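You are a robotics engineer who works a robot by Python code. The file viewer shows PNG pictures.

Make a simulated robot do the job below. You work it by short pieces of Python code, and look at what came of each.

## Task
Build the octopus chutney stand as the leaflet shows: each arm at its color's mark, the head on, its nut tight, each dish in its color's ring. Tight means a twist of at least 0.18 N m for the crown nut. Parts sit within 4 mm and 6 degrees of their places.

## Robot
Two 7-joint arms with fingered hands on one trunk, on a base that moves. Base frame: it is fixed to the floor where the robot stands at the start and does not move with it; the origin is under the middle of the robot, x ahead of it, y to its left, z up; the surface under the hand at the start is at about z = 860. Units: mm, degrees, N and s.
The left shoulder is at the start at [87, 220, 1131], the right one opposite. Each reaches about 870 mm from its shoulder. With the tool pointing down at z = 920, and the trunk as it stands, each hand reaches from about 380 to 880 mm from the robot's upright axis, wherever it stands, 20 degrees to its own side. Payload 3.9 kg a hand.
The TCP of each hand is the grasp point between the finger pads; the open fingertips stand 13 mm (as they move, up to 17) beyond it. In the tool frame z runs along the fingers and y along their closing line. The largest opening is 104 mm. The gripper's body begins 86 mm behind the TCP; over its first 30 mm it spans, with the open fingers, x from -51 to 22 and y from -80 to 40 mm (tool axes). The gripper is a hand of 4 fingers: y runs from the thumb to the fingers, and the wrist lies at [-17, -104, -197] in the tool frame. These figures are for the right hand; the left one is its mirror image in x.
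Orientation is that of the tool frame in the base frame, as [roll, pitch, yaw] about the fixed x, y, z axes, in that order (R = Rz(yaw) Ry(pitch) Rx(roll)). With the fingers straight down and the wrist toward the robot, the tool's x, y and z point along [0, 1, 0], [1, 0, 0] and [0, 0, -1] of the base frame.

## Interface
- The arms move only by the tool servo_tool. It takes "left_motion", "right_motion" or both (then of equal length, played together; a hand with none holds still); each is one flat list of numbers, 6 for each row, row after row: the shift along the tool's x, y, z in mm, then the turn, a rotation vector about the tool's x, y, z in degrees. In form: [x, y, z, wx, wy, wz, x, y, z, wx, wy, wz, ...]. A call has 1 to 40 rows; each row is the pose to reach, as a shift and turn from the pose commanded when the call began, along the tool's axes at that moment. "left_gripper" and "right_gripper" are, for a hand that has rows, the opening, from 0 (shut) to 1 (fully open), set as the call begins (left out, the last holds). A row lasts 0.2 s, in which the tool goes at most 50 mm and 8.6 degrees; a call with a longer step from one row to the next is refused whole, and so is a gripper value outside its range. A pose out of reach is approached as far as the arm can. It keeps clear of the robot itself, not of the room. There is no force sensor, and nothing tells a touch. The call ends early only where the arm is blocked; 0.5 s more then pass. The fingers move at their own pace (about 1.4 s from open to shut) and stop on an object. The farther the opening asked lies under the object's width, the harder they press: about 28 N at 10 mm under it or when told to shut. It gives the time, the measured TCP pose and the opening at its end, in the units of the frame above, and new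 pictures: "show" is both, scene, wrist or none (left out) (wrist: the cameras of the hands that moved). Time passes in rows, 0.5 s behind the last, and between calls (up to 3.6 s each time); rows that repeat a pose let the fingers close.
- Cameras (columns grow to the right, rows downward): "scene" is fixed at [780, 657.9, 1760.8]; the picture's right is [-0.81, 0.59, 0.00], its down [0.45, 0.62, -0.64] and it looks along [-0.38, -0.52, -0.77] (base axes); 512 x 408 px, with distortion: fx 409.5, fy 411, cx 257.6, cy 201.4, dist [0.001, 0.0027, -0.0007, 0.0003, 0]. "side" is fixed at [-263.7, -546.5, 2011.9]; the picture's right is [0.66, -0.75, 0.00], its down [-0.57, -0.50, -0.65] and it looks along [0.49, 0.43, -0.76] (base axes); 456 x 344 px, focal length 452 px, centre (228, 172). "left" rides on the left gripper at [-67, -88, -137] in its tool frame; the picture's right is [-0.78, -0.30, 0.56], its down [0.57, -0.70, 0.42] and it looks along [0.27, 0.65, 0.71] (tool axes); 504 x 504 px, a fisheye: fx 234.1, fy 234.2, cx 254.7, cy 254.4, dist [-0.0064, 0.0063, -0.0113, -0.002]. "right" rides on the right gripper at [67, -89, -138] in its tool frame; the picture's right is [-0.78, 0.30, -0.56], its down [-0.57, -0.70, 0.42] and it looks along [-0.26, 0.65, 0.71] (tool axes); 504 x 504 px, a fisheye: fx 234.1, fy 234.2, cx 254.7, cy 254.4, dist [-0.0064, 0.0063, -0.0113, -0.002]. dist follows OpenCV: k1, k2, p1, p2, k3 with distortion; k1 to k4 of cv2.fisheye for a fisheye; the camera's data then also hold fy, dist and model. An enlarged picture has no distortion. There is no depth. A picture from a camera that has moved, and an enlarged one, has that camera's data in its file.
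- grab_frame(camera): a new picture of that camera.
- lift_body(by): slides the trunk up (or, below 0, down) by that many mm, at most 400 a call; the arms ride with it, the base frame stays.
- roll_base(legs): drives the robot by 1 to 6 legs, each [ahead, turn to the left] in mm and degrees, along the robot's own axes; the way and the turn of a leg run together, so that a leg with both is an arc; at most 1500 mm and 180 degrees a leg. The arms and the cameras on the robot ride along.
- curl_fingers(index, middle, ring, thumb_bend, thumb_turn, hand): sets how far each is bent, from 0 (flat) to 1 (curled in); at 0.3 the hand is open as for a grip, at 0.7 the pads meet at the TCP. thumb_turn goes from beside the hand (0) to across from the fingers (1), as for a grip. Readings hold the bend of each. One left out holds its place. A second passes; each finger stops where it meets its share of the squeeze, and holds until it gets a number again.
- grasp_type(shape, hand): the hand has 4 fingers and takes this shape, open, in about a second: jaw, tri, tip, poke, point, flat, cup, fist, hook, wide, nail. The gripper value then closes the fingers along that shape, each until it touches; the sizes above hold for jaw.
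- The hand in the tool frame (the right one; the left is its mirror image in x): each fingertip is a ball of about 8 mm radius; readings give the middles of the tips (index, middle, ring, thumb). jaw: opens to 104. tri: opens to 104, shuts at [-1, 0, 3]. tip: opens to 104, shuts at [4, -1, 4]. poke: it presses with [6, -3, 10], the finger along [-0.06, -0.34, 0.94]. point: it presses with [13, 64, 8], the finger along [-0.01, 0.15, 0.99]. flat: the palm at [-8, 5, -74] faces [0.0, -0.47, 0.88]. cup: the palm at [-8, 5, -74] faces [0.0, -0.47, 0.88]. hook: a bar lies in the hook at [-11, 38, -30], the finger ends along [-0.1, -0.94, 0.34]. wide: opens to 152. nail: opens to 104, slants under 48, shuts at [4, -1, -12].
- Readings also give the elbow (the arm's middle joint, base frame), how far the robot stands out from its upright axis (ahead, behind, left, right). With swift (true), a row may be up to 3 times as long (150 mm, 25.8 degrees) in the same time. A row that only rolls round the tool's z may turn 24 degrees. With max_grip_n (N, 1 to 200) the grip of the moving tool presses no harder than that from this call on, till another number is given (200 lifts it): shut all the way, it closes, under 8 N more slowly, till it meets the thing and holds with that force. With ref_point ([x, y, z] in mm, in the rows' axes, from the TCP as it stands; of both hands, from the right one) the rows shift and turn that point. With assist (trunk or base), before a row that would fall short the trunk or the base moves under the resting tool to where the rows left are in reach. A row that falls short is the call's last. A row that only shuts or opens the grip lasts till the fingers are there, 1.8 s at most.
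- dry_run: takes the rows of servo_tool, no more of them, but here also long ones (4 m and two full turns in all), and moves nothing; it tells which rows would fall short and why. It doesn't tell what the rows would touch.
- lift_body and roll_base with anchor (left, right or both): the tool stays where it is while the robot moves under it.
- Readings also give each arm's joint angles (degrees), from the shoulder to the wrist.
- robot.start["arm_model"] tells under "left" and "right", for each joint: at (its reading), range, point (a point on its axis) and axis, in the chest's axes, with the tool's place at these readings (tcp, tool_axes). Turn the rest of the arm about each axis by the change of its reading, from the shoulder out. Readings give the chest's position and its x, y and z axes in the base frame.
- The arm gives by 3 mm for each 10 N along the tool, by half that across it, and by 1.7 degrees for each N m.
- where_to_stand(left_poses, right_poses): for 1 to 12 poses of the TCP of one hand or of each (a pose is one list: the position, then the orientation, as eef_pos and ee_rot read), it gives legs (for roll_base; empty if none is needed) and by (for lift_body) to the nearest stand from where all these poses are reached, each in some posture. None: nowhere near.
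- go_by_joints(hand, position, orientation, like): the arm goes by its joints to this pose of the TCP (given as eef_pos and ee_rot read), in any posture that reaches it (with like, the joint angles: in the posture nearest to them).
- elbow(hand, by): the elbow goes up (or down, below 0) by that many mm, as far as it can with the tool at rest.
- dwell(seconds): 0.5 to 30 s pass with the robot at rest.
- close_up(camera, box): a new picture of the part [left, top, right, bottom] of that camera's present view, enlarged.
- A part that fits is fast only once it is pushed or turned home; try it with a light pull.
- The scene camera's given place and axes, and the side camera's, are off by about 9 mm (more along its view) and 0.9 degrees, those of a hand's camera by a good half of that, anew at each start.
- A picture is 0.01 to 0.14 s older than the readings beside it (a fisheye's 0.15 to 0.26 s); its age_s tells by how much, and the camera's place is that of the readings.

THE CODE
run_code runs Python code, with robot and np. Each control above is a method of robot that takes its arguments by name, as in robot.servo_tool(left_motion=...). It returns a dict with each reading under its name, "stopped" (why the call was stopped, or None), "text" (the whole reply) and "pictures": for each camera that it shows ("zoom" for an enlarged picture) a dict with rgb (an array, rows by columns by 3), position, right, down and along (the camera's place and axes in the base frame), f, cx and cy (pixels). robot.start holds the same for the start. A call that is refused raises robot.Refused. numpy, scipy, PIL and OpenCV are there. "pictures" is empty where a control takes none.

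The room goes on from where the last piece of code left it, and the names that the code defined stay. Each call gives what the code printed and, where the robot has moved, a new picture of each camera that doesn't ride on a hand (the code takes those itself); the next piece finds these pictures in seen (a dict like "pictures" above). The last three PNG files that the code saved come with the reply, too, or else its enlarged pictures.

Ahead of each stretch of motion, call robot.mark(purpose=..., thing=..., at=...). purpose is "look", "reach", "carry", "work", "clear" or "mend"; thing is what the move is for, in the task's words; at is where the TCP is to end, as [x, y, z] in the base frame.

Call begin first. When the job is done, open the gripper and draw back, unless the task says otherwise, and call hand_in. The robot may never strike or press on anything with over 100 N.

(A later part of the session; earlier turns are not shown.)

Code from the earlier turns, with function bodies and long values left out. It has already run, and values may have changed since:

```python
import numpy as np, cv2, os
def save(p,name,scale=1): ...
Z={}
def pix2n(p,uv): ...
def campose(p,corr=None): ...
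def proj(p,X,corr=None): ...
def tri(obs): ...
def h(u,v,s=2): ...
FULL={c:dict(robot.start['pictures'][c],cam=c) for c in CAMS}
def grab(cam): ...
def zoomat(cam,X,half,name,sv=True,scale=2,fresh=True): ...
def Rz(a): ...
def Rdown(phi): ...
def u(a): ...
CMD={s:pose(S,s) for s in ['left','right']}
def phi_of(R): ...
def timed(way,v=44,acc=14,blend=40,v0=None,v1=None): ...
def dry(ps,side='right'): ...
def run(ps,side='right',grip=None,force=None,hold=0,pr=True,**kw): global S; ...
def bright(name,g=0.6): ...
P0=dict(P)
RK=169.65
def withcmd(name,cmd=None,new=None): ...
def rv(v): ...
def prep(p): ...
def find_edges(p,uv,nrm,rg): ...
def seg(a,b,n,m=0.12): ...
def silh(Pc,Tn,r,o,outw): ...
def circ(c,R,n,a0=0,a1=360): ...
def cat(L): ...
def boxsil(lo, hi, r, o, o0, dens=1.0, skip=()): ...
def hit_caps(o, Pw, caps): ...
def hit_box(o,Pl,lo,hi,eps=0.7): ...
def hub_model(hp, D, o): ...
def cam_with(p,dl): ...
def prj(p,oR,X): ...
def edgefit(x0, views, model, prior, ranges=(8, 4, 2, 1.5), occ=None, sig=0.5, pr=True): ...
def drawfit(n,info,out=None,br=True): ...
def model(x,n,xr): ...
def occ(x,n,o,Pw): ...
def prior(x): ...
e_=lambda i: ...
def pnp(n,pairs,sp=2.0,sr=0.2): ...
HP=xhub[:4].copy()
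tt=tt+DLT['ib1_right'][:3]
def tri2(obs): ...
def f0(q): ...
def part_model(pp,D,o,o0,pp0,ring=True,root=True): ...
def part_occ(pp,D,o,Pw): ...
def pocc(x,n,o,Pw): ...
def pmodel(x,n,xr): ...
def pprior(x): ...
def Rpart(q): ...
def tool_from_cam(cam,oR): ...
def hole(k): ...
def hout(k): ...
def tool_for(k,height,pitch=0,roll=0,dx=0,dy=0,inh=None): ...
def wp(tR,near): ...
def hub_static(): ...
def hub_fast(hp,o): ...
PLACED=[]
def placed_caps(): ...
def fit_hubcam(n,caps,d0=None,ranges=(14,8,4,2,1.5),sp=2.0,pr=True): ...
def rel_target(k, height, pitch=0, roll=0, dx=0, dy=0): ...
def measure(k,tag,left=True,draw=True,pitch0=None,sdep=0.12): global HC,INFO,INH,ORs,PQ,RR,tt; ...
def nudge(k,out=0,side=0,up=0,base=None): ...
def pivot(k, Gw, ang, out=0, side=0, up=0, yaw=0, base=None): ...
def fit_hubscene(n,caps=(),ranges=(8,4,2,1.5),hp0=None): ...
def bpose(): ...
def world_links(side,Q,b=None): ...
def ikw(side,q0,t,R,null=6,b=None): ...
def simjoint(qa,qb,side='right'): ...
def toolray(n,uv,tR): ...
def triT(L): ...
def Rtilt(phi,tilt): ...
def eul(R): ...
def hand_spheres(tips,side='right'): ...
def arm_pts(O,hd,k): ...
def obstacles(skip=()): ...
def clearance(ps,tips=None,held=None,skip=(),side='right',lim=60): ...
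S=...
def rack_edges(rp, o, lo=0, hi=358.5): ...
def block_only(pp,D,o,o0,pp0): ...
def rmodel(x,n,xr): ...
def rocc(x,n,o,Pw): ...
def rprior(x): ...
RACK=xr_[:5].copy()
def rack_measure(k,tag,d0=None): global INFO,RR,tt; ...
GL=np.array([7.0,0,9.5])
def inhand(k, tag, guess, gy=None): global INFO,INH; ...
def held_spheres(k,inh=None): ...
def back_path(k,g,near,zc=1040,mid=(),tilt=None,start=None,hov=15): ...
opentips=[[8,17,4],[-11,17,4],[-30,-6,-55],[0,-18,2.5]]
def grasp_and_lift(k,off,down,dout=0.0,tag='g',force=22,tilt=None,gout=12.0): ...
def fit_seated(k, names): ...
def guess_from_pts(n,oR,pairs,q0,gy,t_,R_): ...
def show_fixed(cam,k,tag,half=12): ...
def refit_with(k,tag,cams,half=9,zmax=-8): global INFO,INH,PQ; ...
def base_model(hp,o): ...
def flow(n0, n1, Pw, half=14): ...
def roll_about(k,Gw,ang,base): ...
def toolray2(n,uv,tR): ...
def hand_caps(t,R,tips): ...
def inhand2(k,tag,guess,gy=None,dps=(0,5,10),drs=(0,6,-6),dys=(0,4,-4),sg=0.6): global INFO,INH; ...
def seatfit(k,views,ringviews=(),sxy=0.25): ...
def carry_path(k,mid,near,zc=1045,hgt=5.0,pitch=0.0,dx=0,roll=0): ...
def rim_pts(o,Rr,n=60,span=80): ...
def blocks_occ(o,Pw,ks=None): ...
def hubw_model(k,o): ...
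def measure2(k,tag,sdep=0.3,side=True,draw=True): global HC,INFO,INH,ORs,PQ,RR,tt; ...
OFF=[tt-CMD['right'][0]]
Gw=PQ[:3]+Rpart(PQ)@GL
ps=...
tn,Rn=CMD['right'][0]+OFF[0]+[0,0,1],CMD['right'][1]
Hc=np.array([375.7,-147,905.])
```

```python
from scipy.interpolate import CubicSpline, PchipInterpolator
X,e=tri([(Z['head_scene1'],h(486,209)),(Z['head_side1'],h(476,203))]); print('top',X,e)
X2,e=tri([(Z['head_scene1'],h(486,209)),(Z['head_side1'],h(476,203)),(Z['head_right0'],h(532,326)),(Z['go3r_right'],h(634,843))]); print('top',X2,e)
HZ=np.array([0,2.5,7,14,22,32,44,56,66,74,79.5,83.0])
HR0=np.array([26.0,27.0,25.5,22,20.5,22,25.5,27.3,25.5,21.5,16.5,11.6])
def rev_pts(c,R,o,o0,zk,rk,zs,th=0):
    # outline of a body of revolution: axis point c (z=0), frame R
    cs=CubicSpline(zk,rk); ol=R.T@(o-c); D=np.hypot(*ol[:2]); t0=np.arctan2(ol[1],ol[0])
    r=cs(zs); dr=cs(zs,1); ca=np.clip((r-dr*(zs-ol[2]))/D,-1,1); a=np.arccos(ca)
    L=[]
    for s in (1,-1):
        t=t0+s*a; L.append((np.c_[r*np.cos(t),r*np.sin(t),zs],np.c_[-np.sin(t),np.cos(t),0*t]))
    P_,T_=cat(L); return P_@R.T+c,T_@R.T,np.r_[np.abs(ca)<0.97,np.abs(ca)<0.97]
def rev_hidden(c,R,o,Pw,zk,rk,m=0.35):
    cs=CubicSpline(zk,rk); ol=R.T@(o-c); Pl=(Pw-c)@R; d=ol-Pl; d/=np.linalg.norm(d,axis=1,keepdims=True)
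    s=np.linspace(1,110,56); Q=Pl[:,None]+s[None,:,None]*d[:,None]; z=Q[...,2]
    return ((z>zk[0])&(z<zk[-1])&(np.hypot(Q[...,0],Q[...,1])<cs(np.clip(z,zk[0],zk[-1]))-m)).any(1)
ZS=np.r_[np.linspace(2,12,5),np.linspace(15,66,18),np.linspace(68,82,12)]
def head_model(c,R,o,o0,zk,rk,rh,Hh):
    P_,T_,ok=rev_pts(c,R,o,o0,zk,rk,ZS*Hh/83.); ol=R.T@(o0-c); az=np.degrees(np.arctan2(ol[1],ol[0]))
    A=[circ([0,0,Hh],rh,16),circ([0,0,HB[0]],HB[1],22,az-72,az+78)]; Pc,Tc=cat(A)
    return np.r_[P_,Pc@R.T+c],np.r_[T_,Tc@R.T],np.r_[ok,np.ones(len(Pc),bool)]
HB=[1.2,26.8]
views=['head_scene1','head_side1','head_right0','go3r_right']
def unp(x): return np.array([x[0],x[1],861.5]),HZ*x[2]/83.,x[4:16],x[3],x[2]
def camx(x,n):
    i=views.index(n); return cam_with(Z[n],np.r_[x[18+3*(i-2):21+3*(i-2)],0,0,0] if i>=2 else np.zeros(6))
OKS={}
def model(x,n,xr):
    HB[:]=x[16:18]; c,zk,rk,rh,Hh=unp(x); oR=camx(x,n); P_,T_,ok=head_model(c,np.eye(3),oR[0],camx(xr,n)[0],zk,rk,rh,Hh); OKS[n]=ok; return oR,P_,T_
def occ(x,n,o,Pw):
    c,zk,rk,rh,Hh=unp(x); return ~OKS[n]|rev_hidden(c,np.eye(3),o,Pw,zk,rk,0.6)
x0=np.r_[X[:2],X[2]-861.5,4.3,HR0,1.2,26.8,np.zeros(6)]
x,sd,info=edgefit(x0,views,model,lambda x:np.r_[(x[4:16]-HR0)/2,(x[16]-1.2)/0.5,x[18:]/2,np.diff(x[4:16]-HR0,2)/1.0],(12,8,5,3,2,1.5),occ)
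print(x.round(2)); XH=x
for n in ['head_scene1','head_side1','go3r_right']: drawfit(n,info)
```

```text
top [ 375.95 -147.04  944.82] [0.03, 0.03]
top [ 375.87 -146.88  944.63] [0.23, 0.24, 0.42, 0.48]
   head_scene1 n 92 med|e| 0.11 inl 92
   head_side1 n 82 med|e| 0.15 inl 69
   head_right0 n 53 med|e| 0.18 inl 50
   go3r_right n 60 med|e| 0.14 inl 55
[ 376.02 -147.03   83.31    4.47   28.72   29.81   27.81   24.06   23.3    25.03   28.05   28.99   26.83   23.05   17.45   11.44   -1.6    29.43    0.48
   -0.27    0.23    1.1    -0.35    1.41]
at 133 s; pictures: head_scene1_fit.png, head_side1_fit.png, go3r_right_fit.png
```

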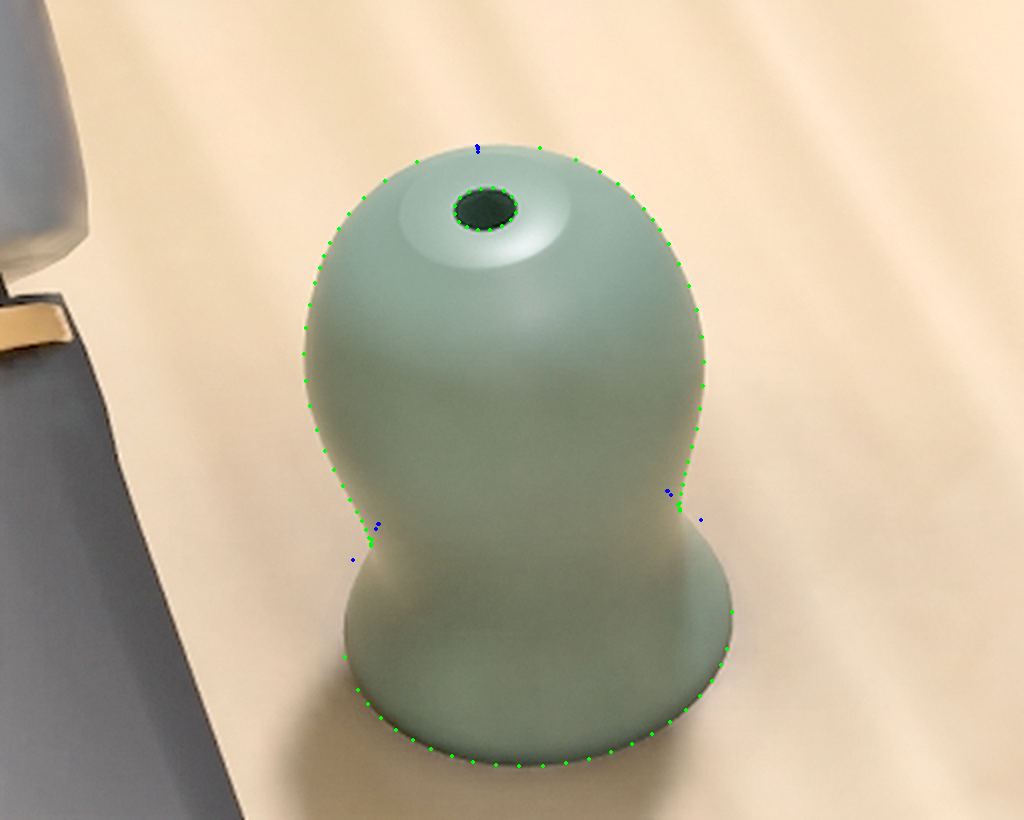

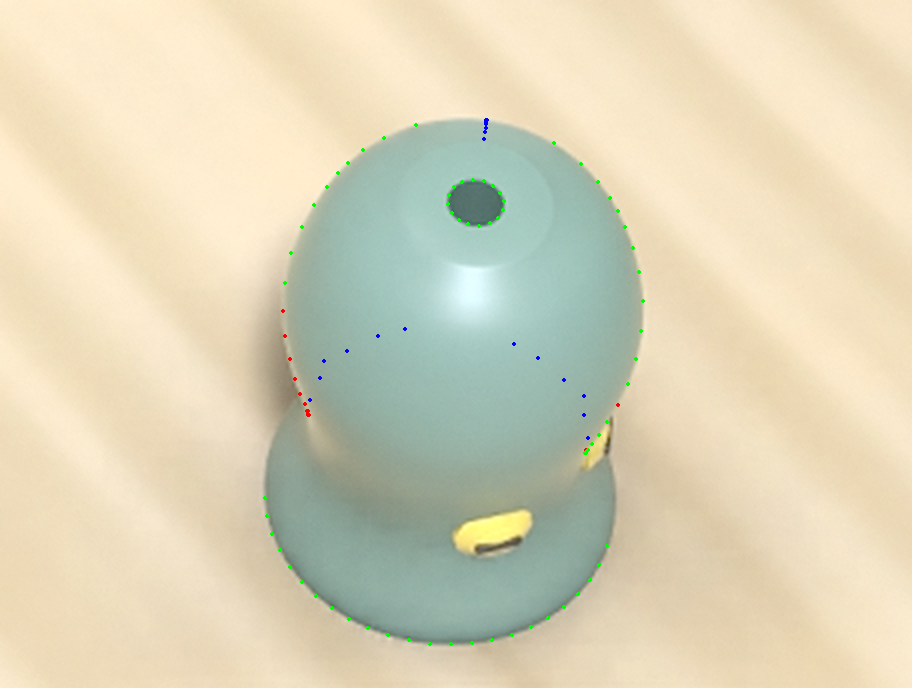

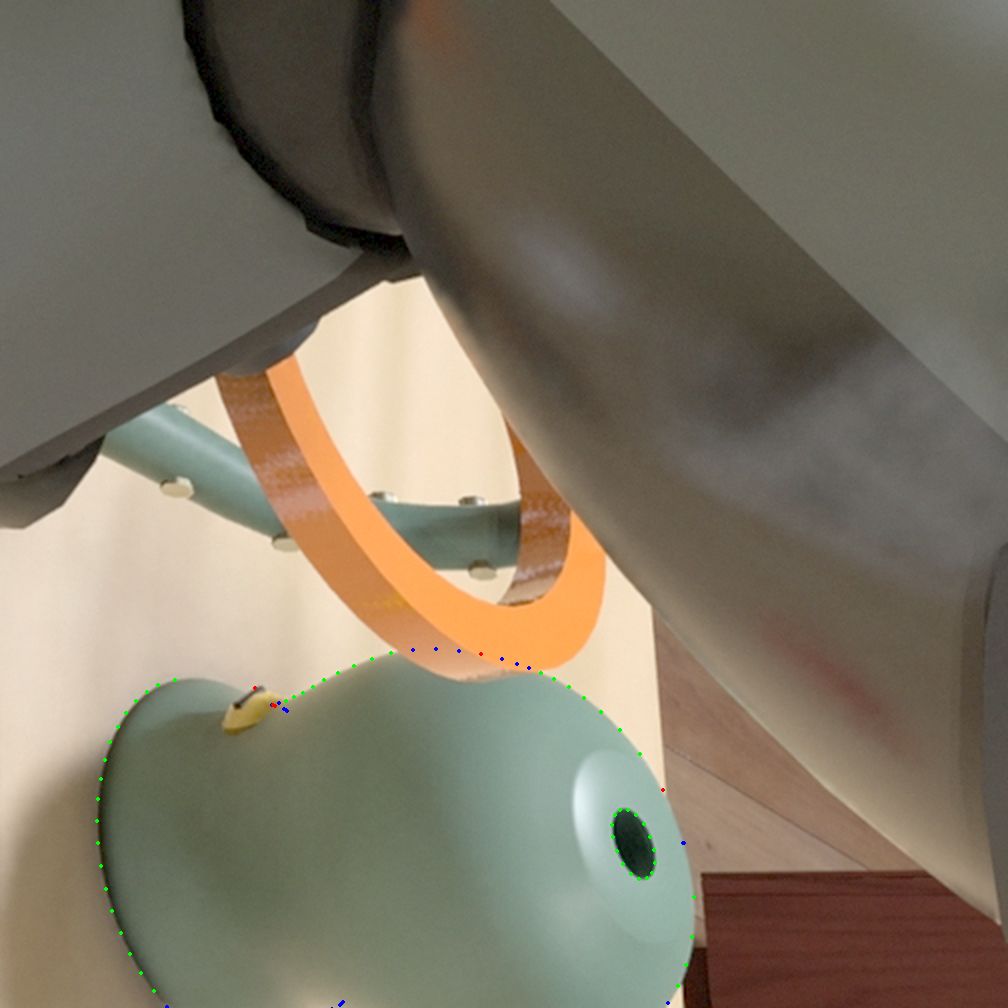

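```python
HEAD=dict(zk=HZ*XH[2]/83.+1.6,rk=XH[4:16].copy(),rh=XH[3],H=XH[2]+1.6,hb=(0.0,XH[17]))
H0=np.array([XH[0],XH[1],859.9])
cs=CubicSpline(HEAD['zk'],HEAD['rk'])
def on_head(n,uv,dr=0,oR=None,c=H0,R=np.eye(3)):
    o,Rc=oR or campose(Z[n]); d=Rc@pix2n(Z[n],h(*uv))[0]; d/=np.linalg.norm(d); s=np.linalg.norm(c-o)+np.linspace(-130,60,1900)
    Q=(o+s[:,None]*d-c)@R; f=np.hypot(Q[:,0],Q[:,1])-cs(np.clip(Q[:,2],2,84))-dr; f[(Q[:,2]>45)|(Q[:,2]<2)]=9
    i=np.argmax(f<0) if (f<0).any() else f.argmin(); return Q[i],np.degrees(np.arctan2(Q[i,1],Q[i,0])),f[i]
for n,uv,dr in [('head_side1',(492,530),1.5),('head_side1',(498,546),3.5),('head_side1',(455,541),0.5),('head_side1',(531,520),0.5),('head_side1',(597,447),1.5),('head_side1',(610,438),3.5),('go3r_right',(251,711),1.5),('go3r_right',(249,697),3.5)]:
    print(n,on_head(n,uv,dr))
print(tri([(Z['head_side1'],h(610,438)),(Z['go3r_right'],h(249,697))])[0]-H0)
# rectified leaflet
a,b,c,d=P0['Lbl'],P0['Lbr'],P0['Ltl'],P0['Ltr']
ex=(b-a)/np.linalg.norm(b-a); ey=(a-c)-((a-c)@ex)*ex; ey/=np.linalg.norm(ey)
def rect(n,u0,v0,u1,v1,s=9):
    U,V=np.meshgrid(np.arange(u0,u1,1/s),np.arange(v0,v1,1/s)); Pw=c+U[...,None]*ex+V[...,None]*ey
    uv=proj(Z[n],Pw.reshape(-1,3)).reshape(U.shape+(2,)).astype(np.float32)
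    return cv2.remap(Z[bright(n,0.75)]['rgb'],uv[...,0],uv[...,1],cv2.INTER_CUBIC)
save(rect('l_e',205,165,315,285),'le_rect.png'); save(rect('l_f',305,165,415,285),'lf_rect.png'); save(rect('l_c',305,40,415,165),'lc_rect.png')
```

```text
head_side1 (array([-14.86, -20.36,  27.3 ]), np.float64(-126.12205861495899), np.float64(-0.0057155933108070656))
head_side1 (array([-15.25, -22.15,  24.8 ]), np.float64(-124.54593574665468), np.float64(-0.006615381056647607))
head_side1 (array([-17.91, -15.51,  22.5 ]), np.float64(-139.1017068037216), np.float64(-0.0403136387480707))
head_side1 (array([ -7.06, -22.7 ,  23.68]), np.float64(-107.28220484841164), np.float64(-0.021066080870493664))
head_side1 (array([ -0.84, -29.29,  44.92]), np.float64(-91.63456035841122), np.float64(-0.07368308063566076))
head_side1 (array([  1.9 , -29.83,  45.  ]), np.float64(-86.35283154185478), np.float64(-1.5043532143358647))
go3r_right (array([ 17.95, -17.68,  27.2 ]), np.float64(-44.559425013402475), np.float64(-0.003683394608788859))
go3r_right (array([ 18.91, -19.69,  27.85]), np.float64(-46.15993354835459), np.float64(-0.0028042675390196337))
[ 14.43 -21.73  23.04]
at 133 s; pictures: le_rect.png, lf_rect.png, lc_rect.png
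```

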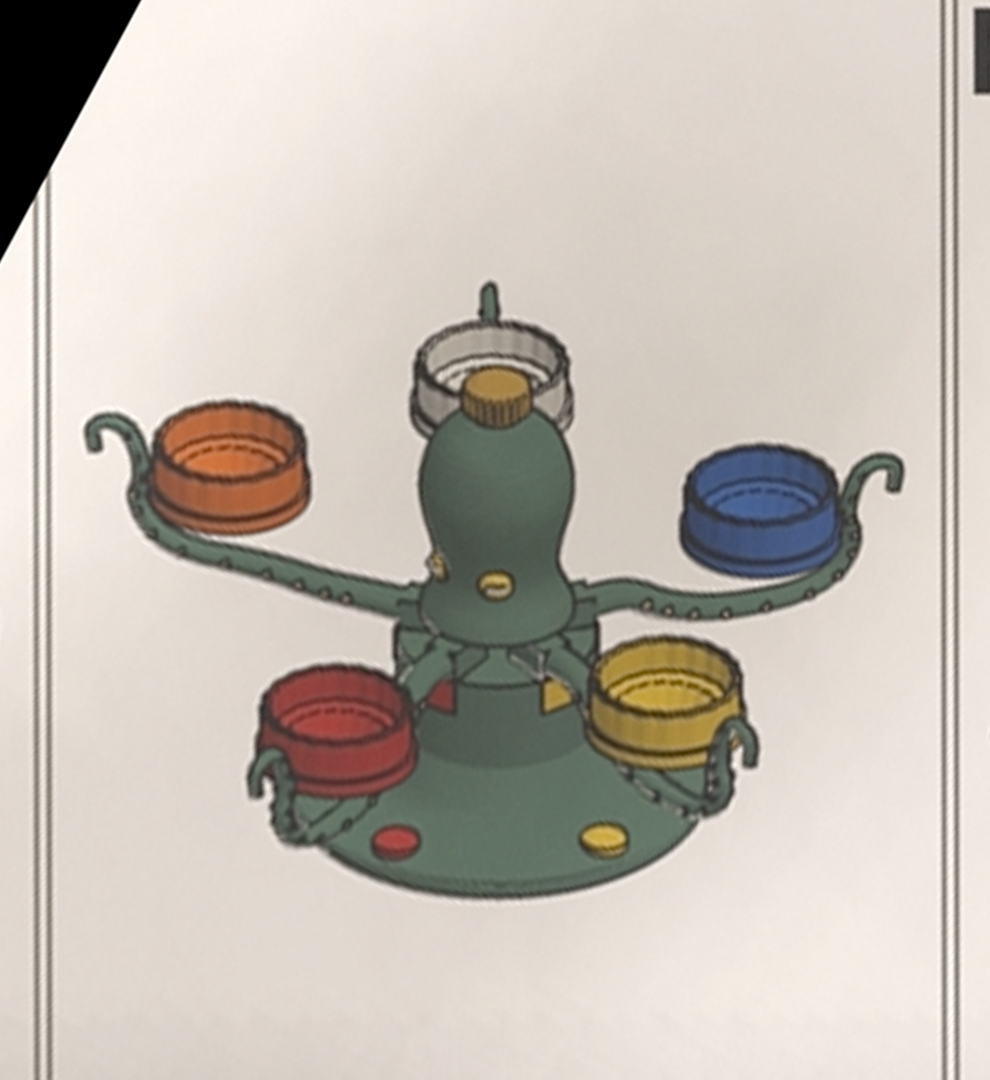

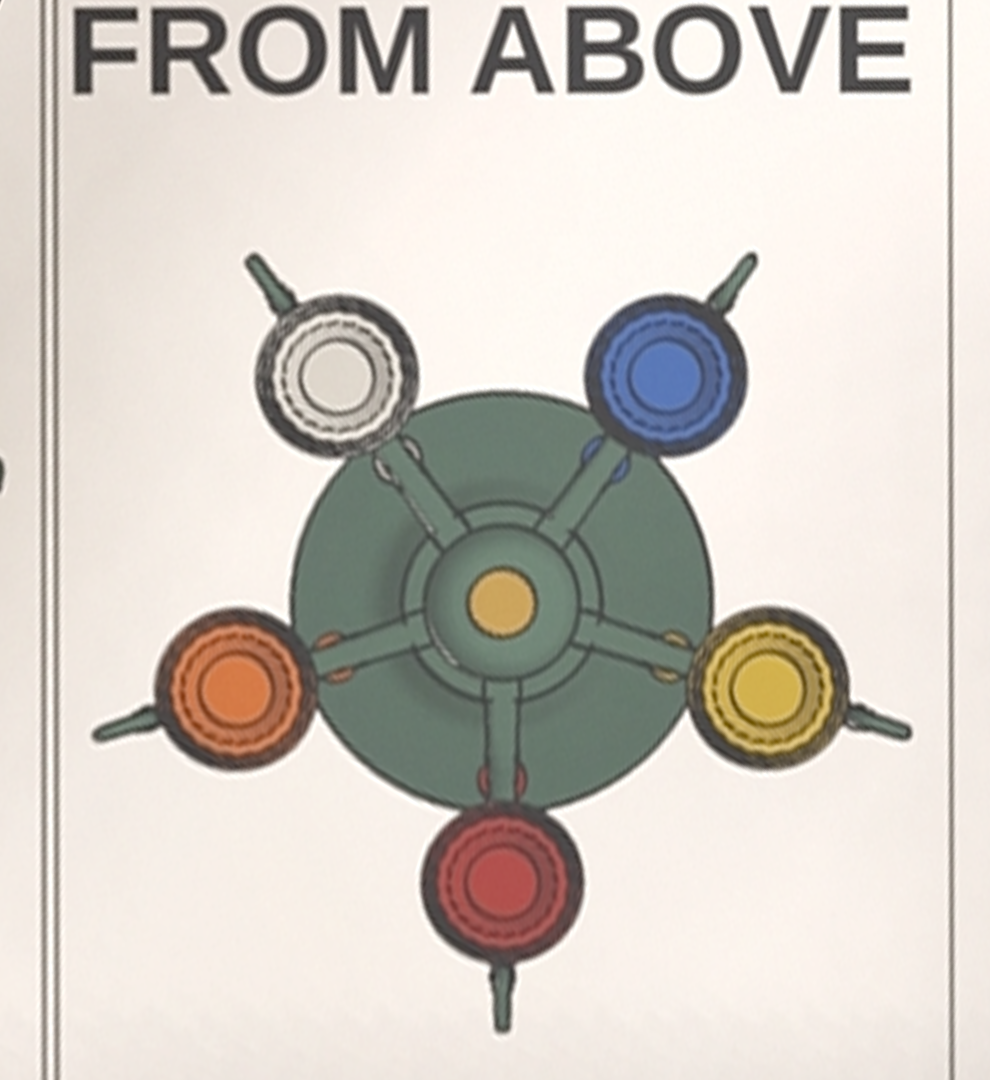

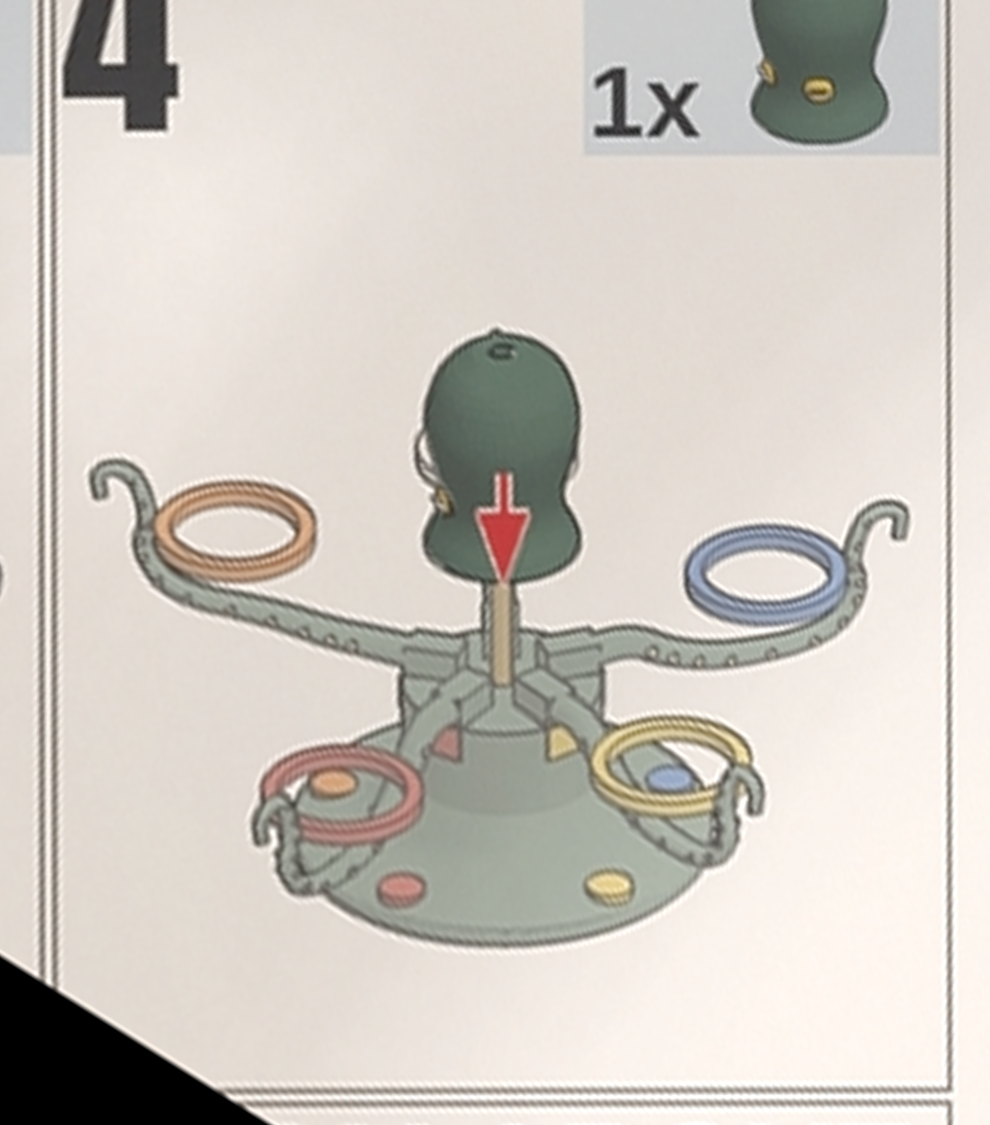

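```python
def arm_caps(q,side='right'):
    T,R,PP=world_links(side,q); t,R,p=T[0],R[0],PP[0]
    return [(p[0],p[2],75),(p[2],p[3],60),(p[3],p[5],52),(p[5],t+R@[-12,-20,-115],42),(t+R@[70,-95,-145],t+R@[70,-95,-146],25)]
def sight(cam,X,caps):
    o=campose(FULL[cam])[0]; d=X-o; L=np.linalg.norm(d); d/=L; out=[]
    for a,b,r in caps:
        P_=a+np.linspace(0,1,25)[:,None]*(b-a)-o; s=np.clip(P_@d,0,L); out.append(np.linalg.norm(P_-s[:,None]*d,axis=1).min()-r)
    return round(min(out))
q=np.array(S['right_joint angles'])
for ph in (-240,-220,-200,-185,-170,-155,-140,-120):
    t=np.r_[HP[:2],1103]; q,e,m=ikw('right',q,t,Rdown(ph)); caps=arm_caps(q); X=np.r_[HP[:2],1036]
    print(ph,q.round(0),round(e,1),round(m),'side',sight('side',X,caps),'scene',sight('scene',X,caps),'left',sight('left',X,caps))
q=np.array([54.6,97.4,-123.9,92.4,-120.9,44.3,-20.6])
for ph in (-140,-120,-100,-80,-60,-40):
    t=H0+[0,0,63]; q,e,m=ikw('right',q,t,Rdown(ph)); caps=arm_caps(q); X=H0+[0,0,20]
    print(ph,q.round(0),round(e,1),round(m),'side',sight('side',X,caps),'scene',sight('scene',X,caps))
```

```text
-240 [  78.   55. -101.  105.  -61.   31.  123.] 0.0 39 side 12 scene 37 left 19
-220 [ 69.  50. -88.  96. -61.  51. 104.] 0.0 48 side 11 scene 30 left 13
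-200 [ 68.  43. -85.  88. -61.  66.  87.] 0.0 49 side 11 scene 24 left 6
-185 [ 71.  39. -87.  83. -60.  75.  75.] 0.0 40 side 12 scene 20 left 0
-170 [ 76.  34. -92.  79. -58.  81.  63.] 0.0 34 side 12 scene 0 left -6
-155 [ 81.  29. -97.  75. -57.  86.  51.] 0.0 29 side 12 scene -22 left -11
-140 [  86.   25. -102.   73.  -57.   89.   39.] 0.0 26 side 12 scene -20 left -16
-120 [  92.   20. -106.   73.  -60.   92.   25.] 0.0 23 side 12 scene 10 left -29
-140 [  15.   96.  -88.  106. -107.   55.    8.] 0.0 38 side 62 scene 52
-120 [   8.   95.  -80.  112. -125.   61.    6.] 0.0 32 side 58 scene 47
-100 [   4.   94.  -78.  118. -143.   65.    2.] 0.0 21 side 53 scene 45
-80 [  -1.   94.  -77.  122. -161.   67.   -4.] 0.0 3 side 46 scene 27
-60 [  -8.   95.  -75.  126. -164.   68.  -12.] 129.2 0 side 38 scene 50
-40 [ -25.   97.  -60.  131. -164.   66.  -23.] 267.6 0 side 47 scene 89
at 133 s; pictures: none, as the robot has not moved
```

```python
Nc=np.array([614.2,-218.6,868])
zoomat('scene',Nc,12,'nut_scene1'); save(Z[bright('nut_scene1')],'nut_scene1.png',2)
zoomat('side',Nc,12,'nut_side1'); save(Z[bright('nut_side1')],'nut_side1.png',2)
save(Z[bright('nut_right')],'nut_right.png',2)
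print('nut rel rack (out,along)',(Nc-RACK[:3])@Rz(RK), [n for n in Z if 'nut' in n])
```

```text
nut rel rack (out,along) [-46.19 138.46 -52.21] ['nut_right', 'nut_scene', 'nut_scene1', 'nut_scene1B', 'nut_side1', 'nut_side1B', 'nut_rightB']
at 133 s; pictures: nut_scene1.png, nut_side1.png, nut_right.png
```

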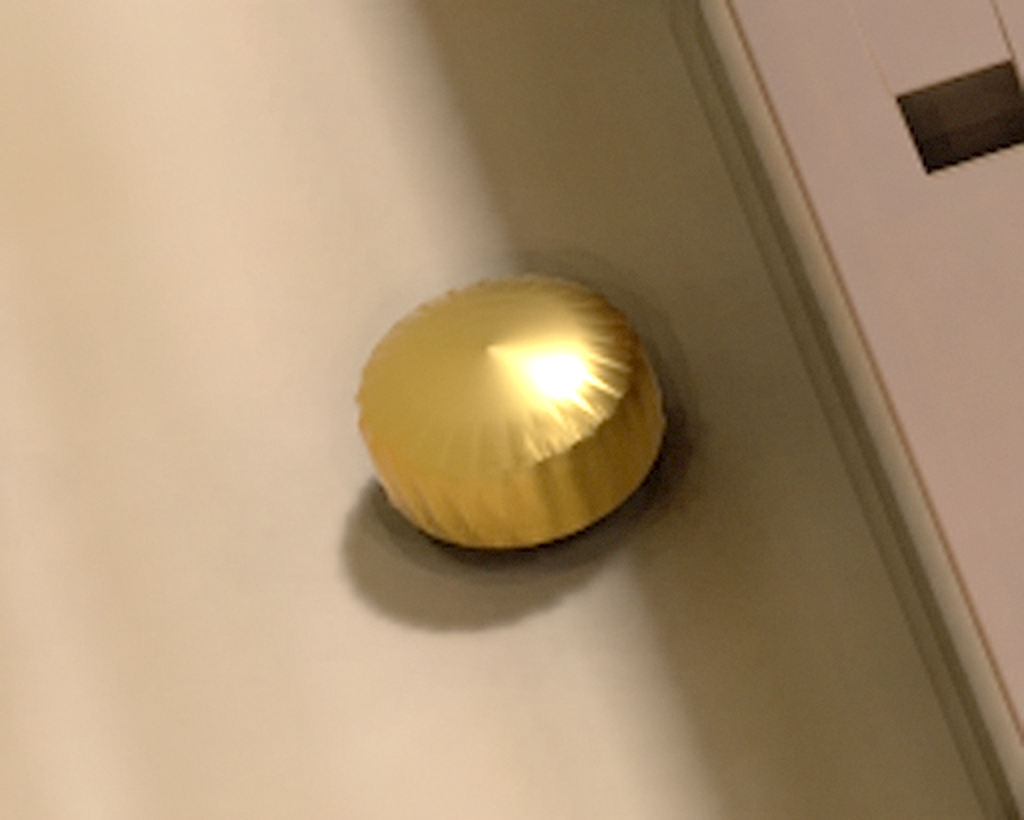

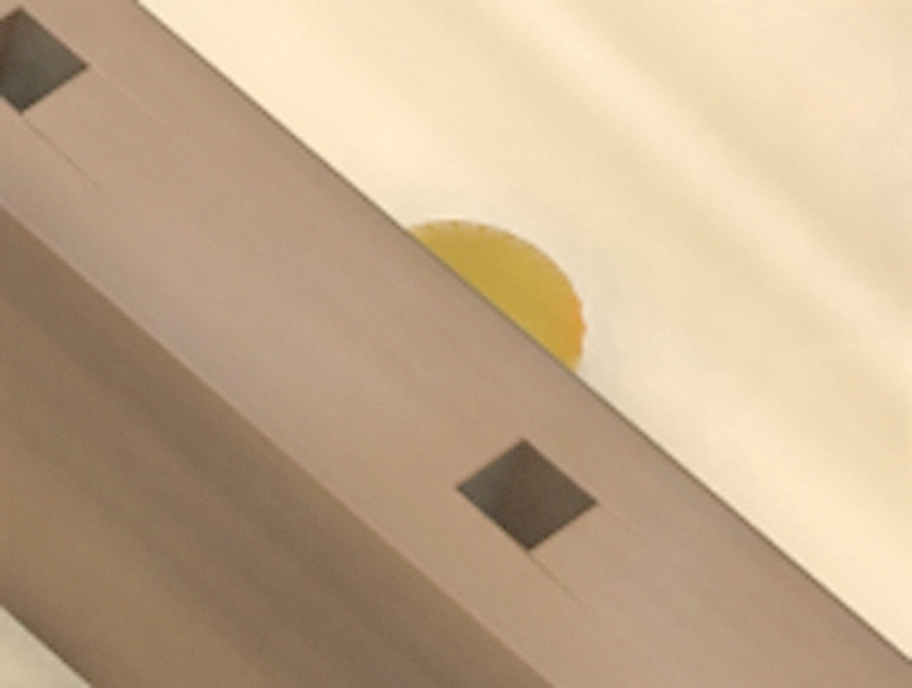

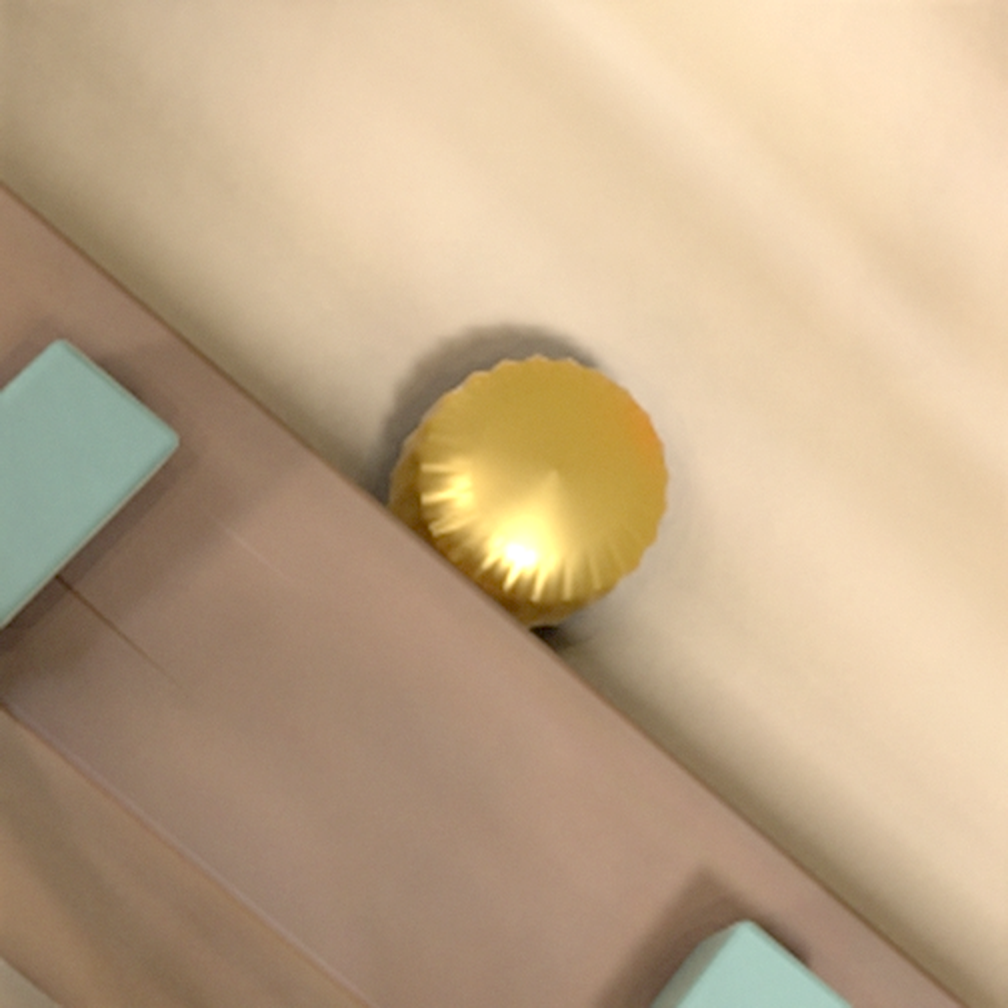

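```python
PLACED.append('w')
PHG=-120.0; Rg=Rdown(PHG)
HG=H0+[0,0,57.6+5.0]-Rg@np.array([-0.5,1.0,0])      # TCP at the grasp
st=wp(nudge('w',0,0,5.0),-240); e_=u(hout('w'))
top=(np.r_[(st[0]+7*e_)[:2],1058],st[1],st[2])
ps_rel=[nudge('w',0,0,2.5),nudge('w',0,0,4.2),nudge('w',0,0,5.0),nudge('w',0,0,5.3)]+timed([st,top],v=36,acc=10,v1=12)
clearance(ps_rel,tips=opentips)
OFFH=np.array([-0.5,0,0.3])
way=[top,(np.array([520,330,1085.]),-222),(np.r_[HG[:2]+[5,20],1040],PHG-2),(HG-OFFH+[0,0,60],PHG),(HG-OFFH,PHG)]
ps_go=timed(way,v=46,acc=11,blend=[0,60,70,20,0],v0=10,v1=2)
wide=[[11,49,6],[-11,49,6],[-30,-6,-55],[0,-49,5]]
clearance(ps_go,tips=wide,skip=('head',)); print(len(ps_rel),len(ps_go))
Hp=np.r_[HP[:2],1103]
r=dry(ps_rel+ps_go)
r=dry([ps_rel[-1]]+ps_go[::2]+[ps_go[-1]]+timed([(HG,PHG),(np.r_[HG[:2],1000],PHG),(Hp+[-20,-100,15],PHG-80),(Hp,PHG-96),(Hp-[0,0,97],PHG-96)])[::1])
```

```text
{'post': (10.9, 0, array([   0.,   20., -100.])), 'stand b': (8.1, 0, array([  0., -30., -12.])), 'stand y': (33.6, 0, array([  0., -18.,   2.])), 'stand r': (26.2, 0, array([ 8., 17.,  4.])), 'stand o': (1.8, 0, array([ 8., 31., -7.])), 'stand w': (1.4, 0, array([ 8., 17.,  4.]))}
{'post': (23.2, 1, array([11., 49.,  6.]))}
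10 20
30 every row is in reach
right fingertips at the last pose, as now bent (base frame): [[379.0, -161.0, 918.0], [363.0, -149.0, 918.0], [354.0, -127.0, 986.0], [384.0, -135.0, 919.0]]
32 every row is in reach
right fingertips at the last pose, as now bent (base frame): [[484.0, 422.0, 1002.0], [497.0, 436.0, 1002.0], [520.0, 442.0, 1070.0], [509.0, 413.0, 1003.0]]
at 133 s; pictures: scene, side
```

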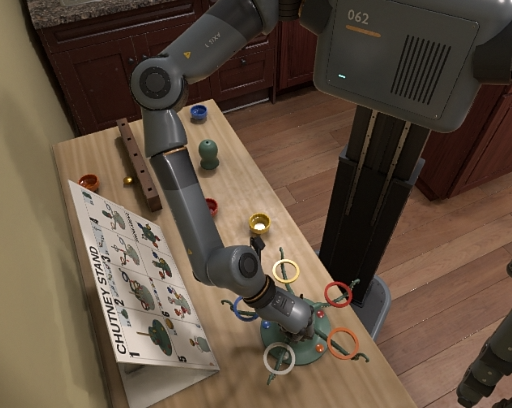

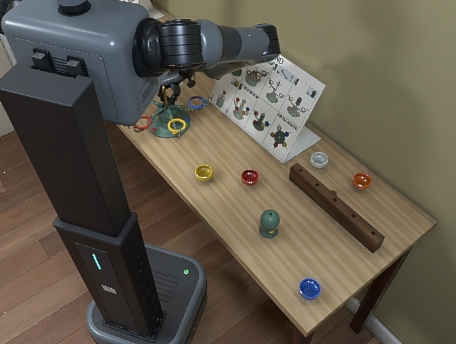

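```python
robot.mark(purpose='clear',thing='white arm',at=[float(v) for v in top[0]])
ok=run(ps_rel,grip=0.175,force=200)
zoomat('side',HP[:3]+[0,10,15],14,'w_done_side',sv=False); save(Z[bright('w_done_side')],'w_done_side.png',2)
if ok:
    robot.mark(purpose='reach',thing='head',at=[float(v) for v in HG])
    run(ps_go,grip=0.8,hold=1)
    zoomat('right',H0+[0,0,45],85,'gh1_right',sv=False); save(Z[bright('gh1_right')],'gh1_right.png',2)
    zoomat('scene',HP[:3]+[0,0,10],42,'hub5_scene',sv=False); save(Z[bright('hub5_scene')],'hub5_scene.png',2)
```

```text
t 135.8 stop None pos [534.3, 438.7, 1058.0] rot [176.7, 1.1, -149.1] w 18.4
  q [73.1, 49.8, -102.8, 93.3, -47.0, 29.4, 102.7] chest [130.5, 256.3, 1437.9] base [131.0, 254.7, 22.7]
  tips [[8.0, 16.8, 4.1], [-11.0, 16.9, 4.5], [-29.6, -7.1, -54.3], [-0.5, -17.5, 3.0]] bend [0.63, 0.63, 0.95, 0.63, 1.0]
  err [-0.02 -1.61  0.  ] [ 0.22 -0.1   0.02]
t 140.3 stop None pos [380.5, -147.1, 922.0] rot [-179.9, 0.1, -30.1] w 83.7
  q [44.6, 90.7, -122.3, 110.4, -122.0, 52.9, 12.0] chest [130.8, 256.2, 1441.0] base [131.0, 254.7, 22.7]
  tips [[11.3, 48.3, 4.2], [-11.0, 49.9, 3.6], [-29.6, -7.1, -54.3], [-0.2, -50.2, 3.0]] bend [0.38, 0.38, 0.95, 0.38, 0.99]
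  err [ 3.04 -0.69 -0.2 ] [ 0.14  0.04 -0.1 ]
at 140 s; pictures: scene, side, w_done_side.png, gh1_right.png, hub5_scene.png
```

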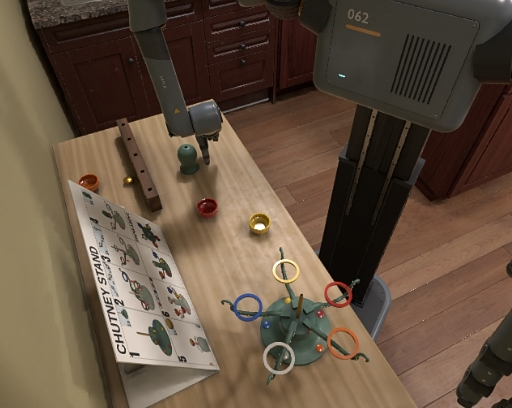

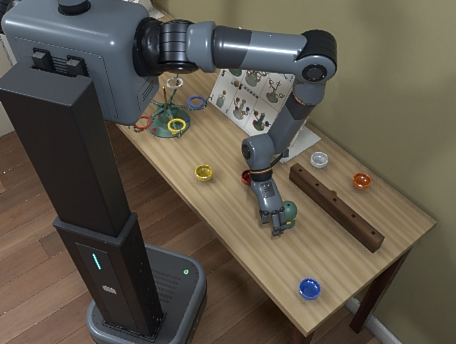

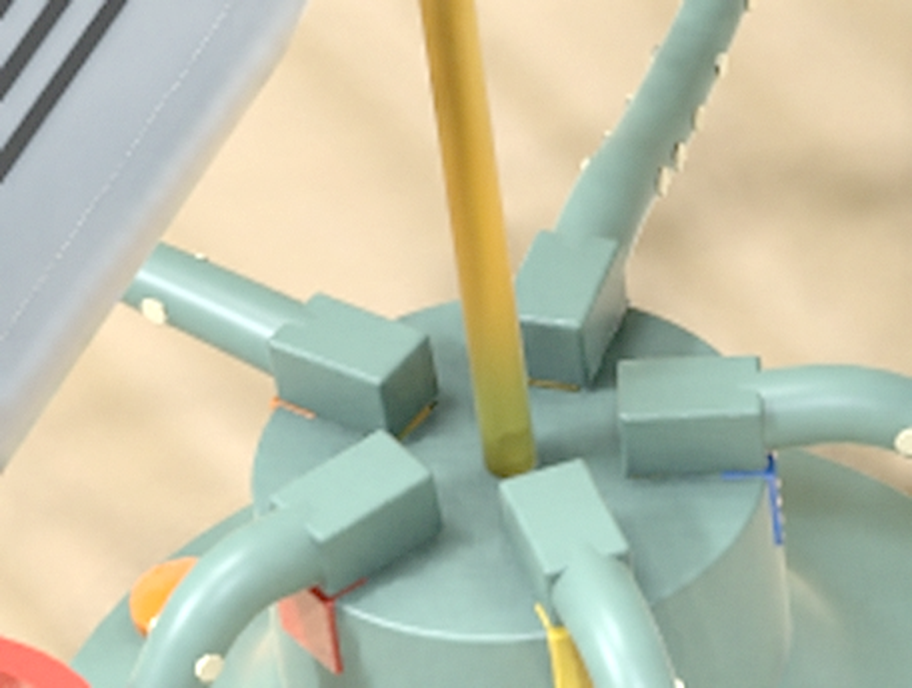

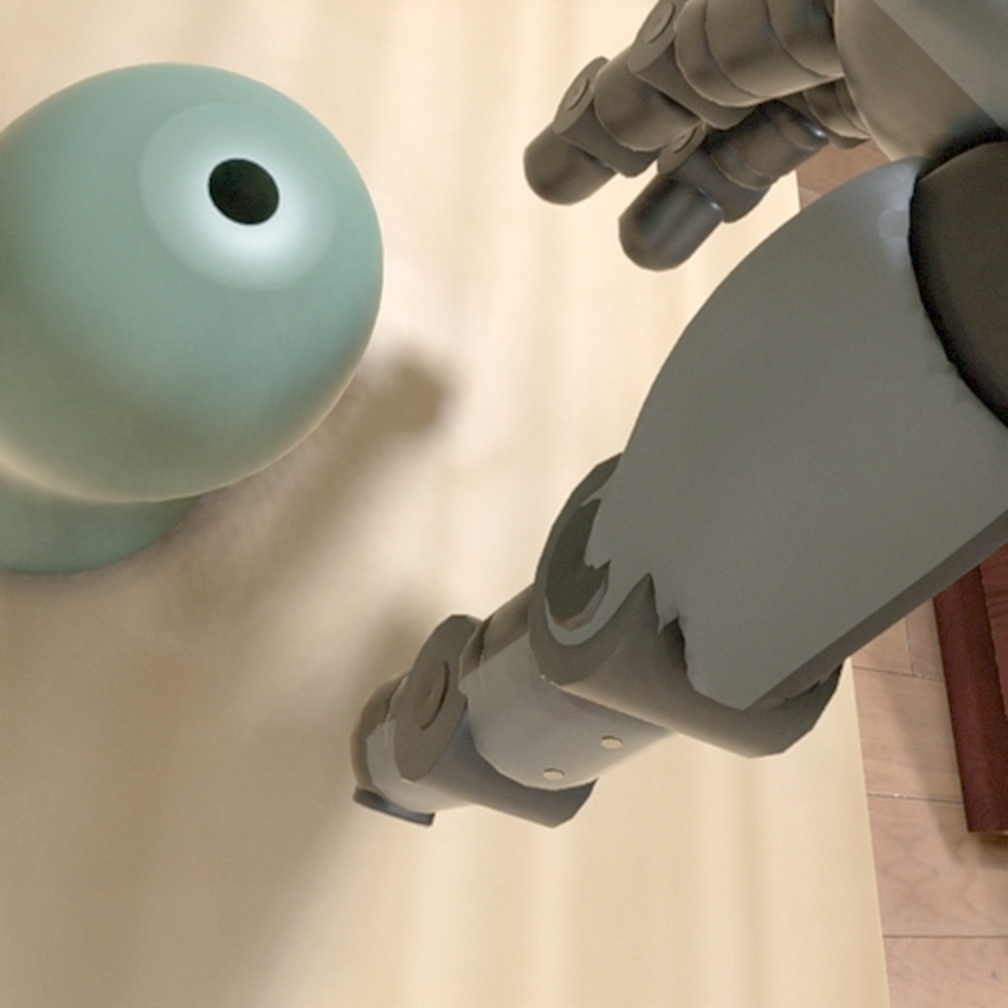

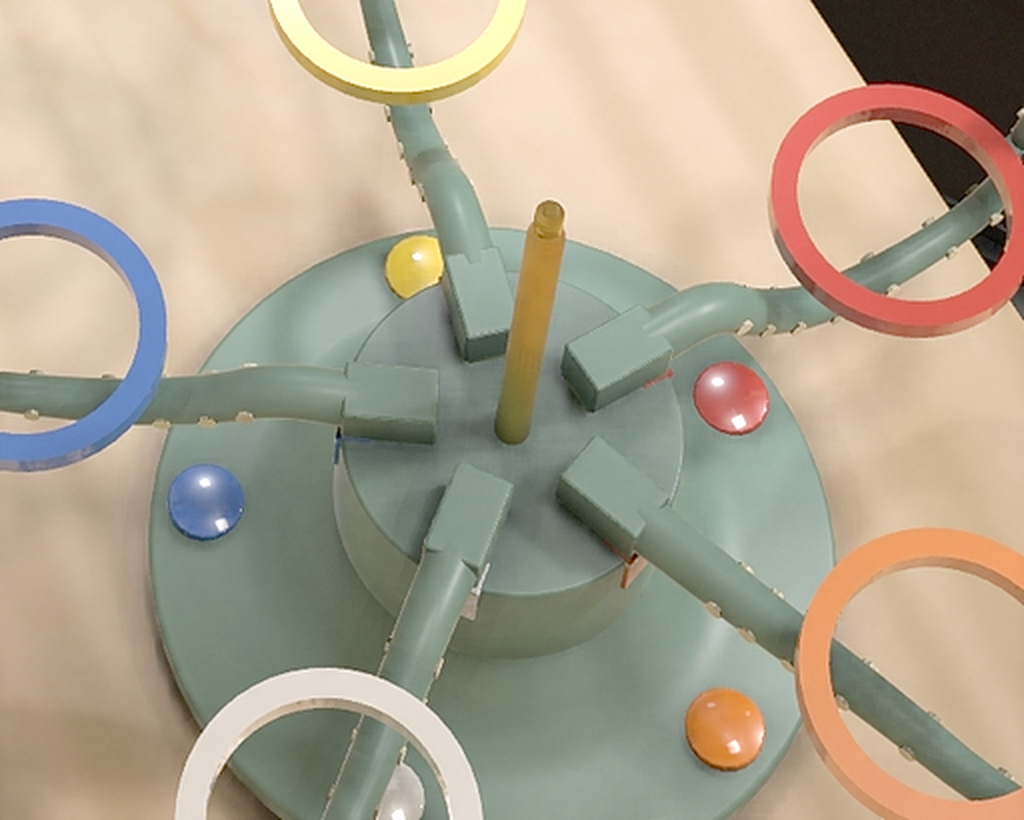

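```python
print(np.array([np.r_[p_[0],phi_of(p_[1])] for p_ in ps_go[-9:]]).round(0)); print(S['text'][-300:])
Hn=H0+[62,-5,0]
zoomat('scene',Hn+[0,0,42],22,'head_scene2'); zoomat('side',Hn+[0,0,42],21,'head_side2')
zoomat('right',Hn+[0,0,45],80,'gh1b_right',sv=False); save(Z[bright('gh1b_right')],'gh1b_right.png',2)
```

```text
[[ 425.   15. 1054. -153.]
 [ 413.  -23. 1050. -145.]
 [ 402.  -61. 1046. -136.]
 [ 390. -100. 1040. -128.]
 [ 380. -135. 1015. -121.]
 [ 378. -146.  977. -120.]
 [ 377. -146.  948. -120.]
 [ 377. -146.  930. -120.]
 [ 377. -146.  922. -120.]]
turn about the tool's z of: [280.0, -40.0]
trunk travel left (down, up): [-893.0, 47.0]
robot x, y, heading: [131.0, 254.7, 22.7]
stands out: [642.0, 243.0, 477.0, 573.0]
chest position: [130.8, 256.2, 1441.0]
chest axes: [[0.9228, 0.3852, -0.0005], [-0.3852, 0.9229, 0.0004], [0.0006, -0.0001, 1.0]]
at 140 s; pictures: head_scene2.png, head_side2.png, gh1b_right.png
```

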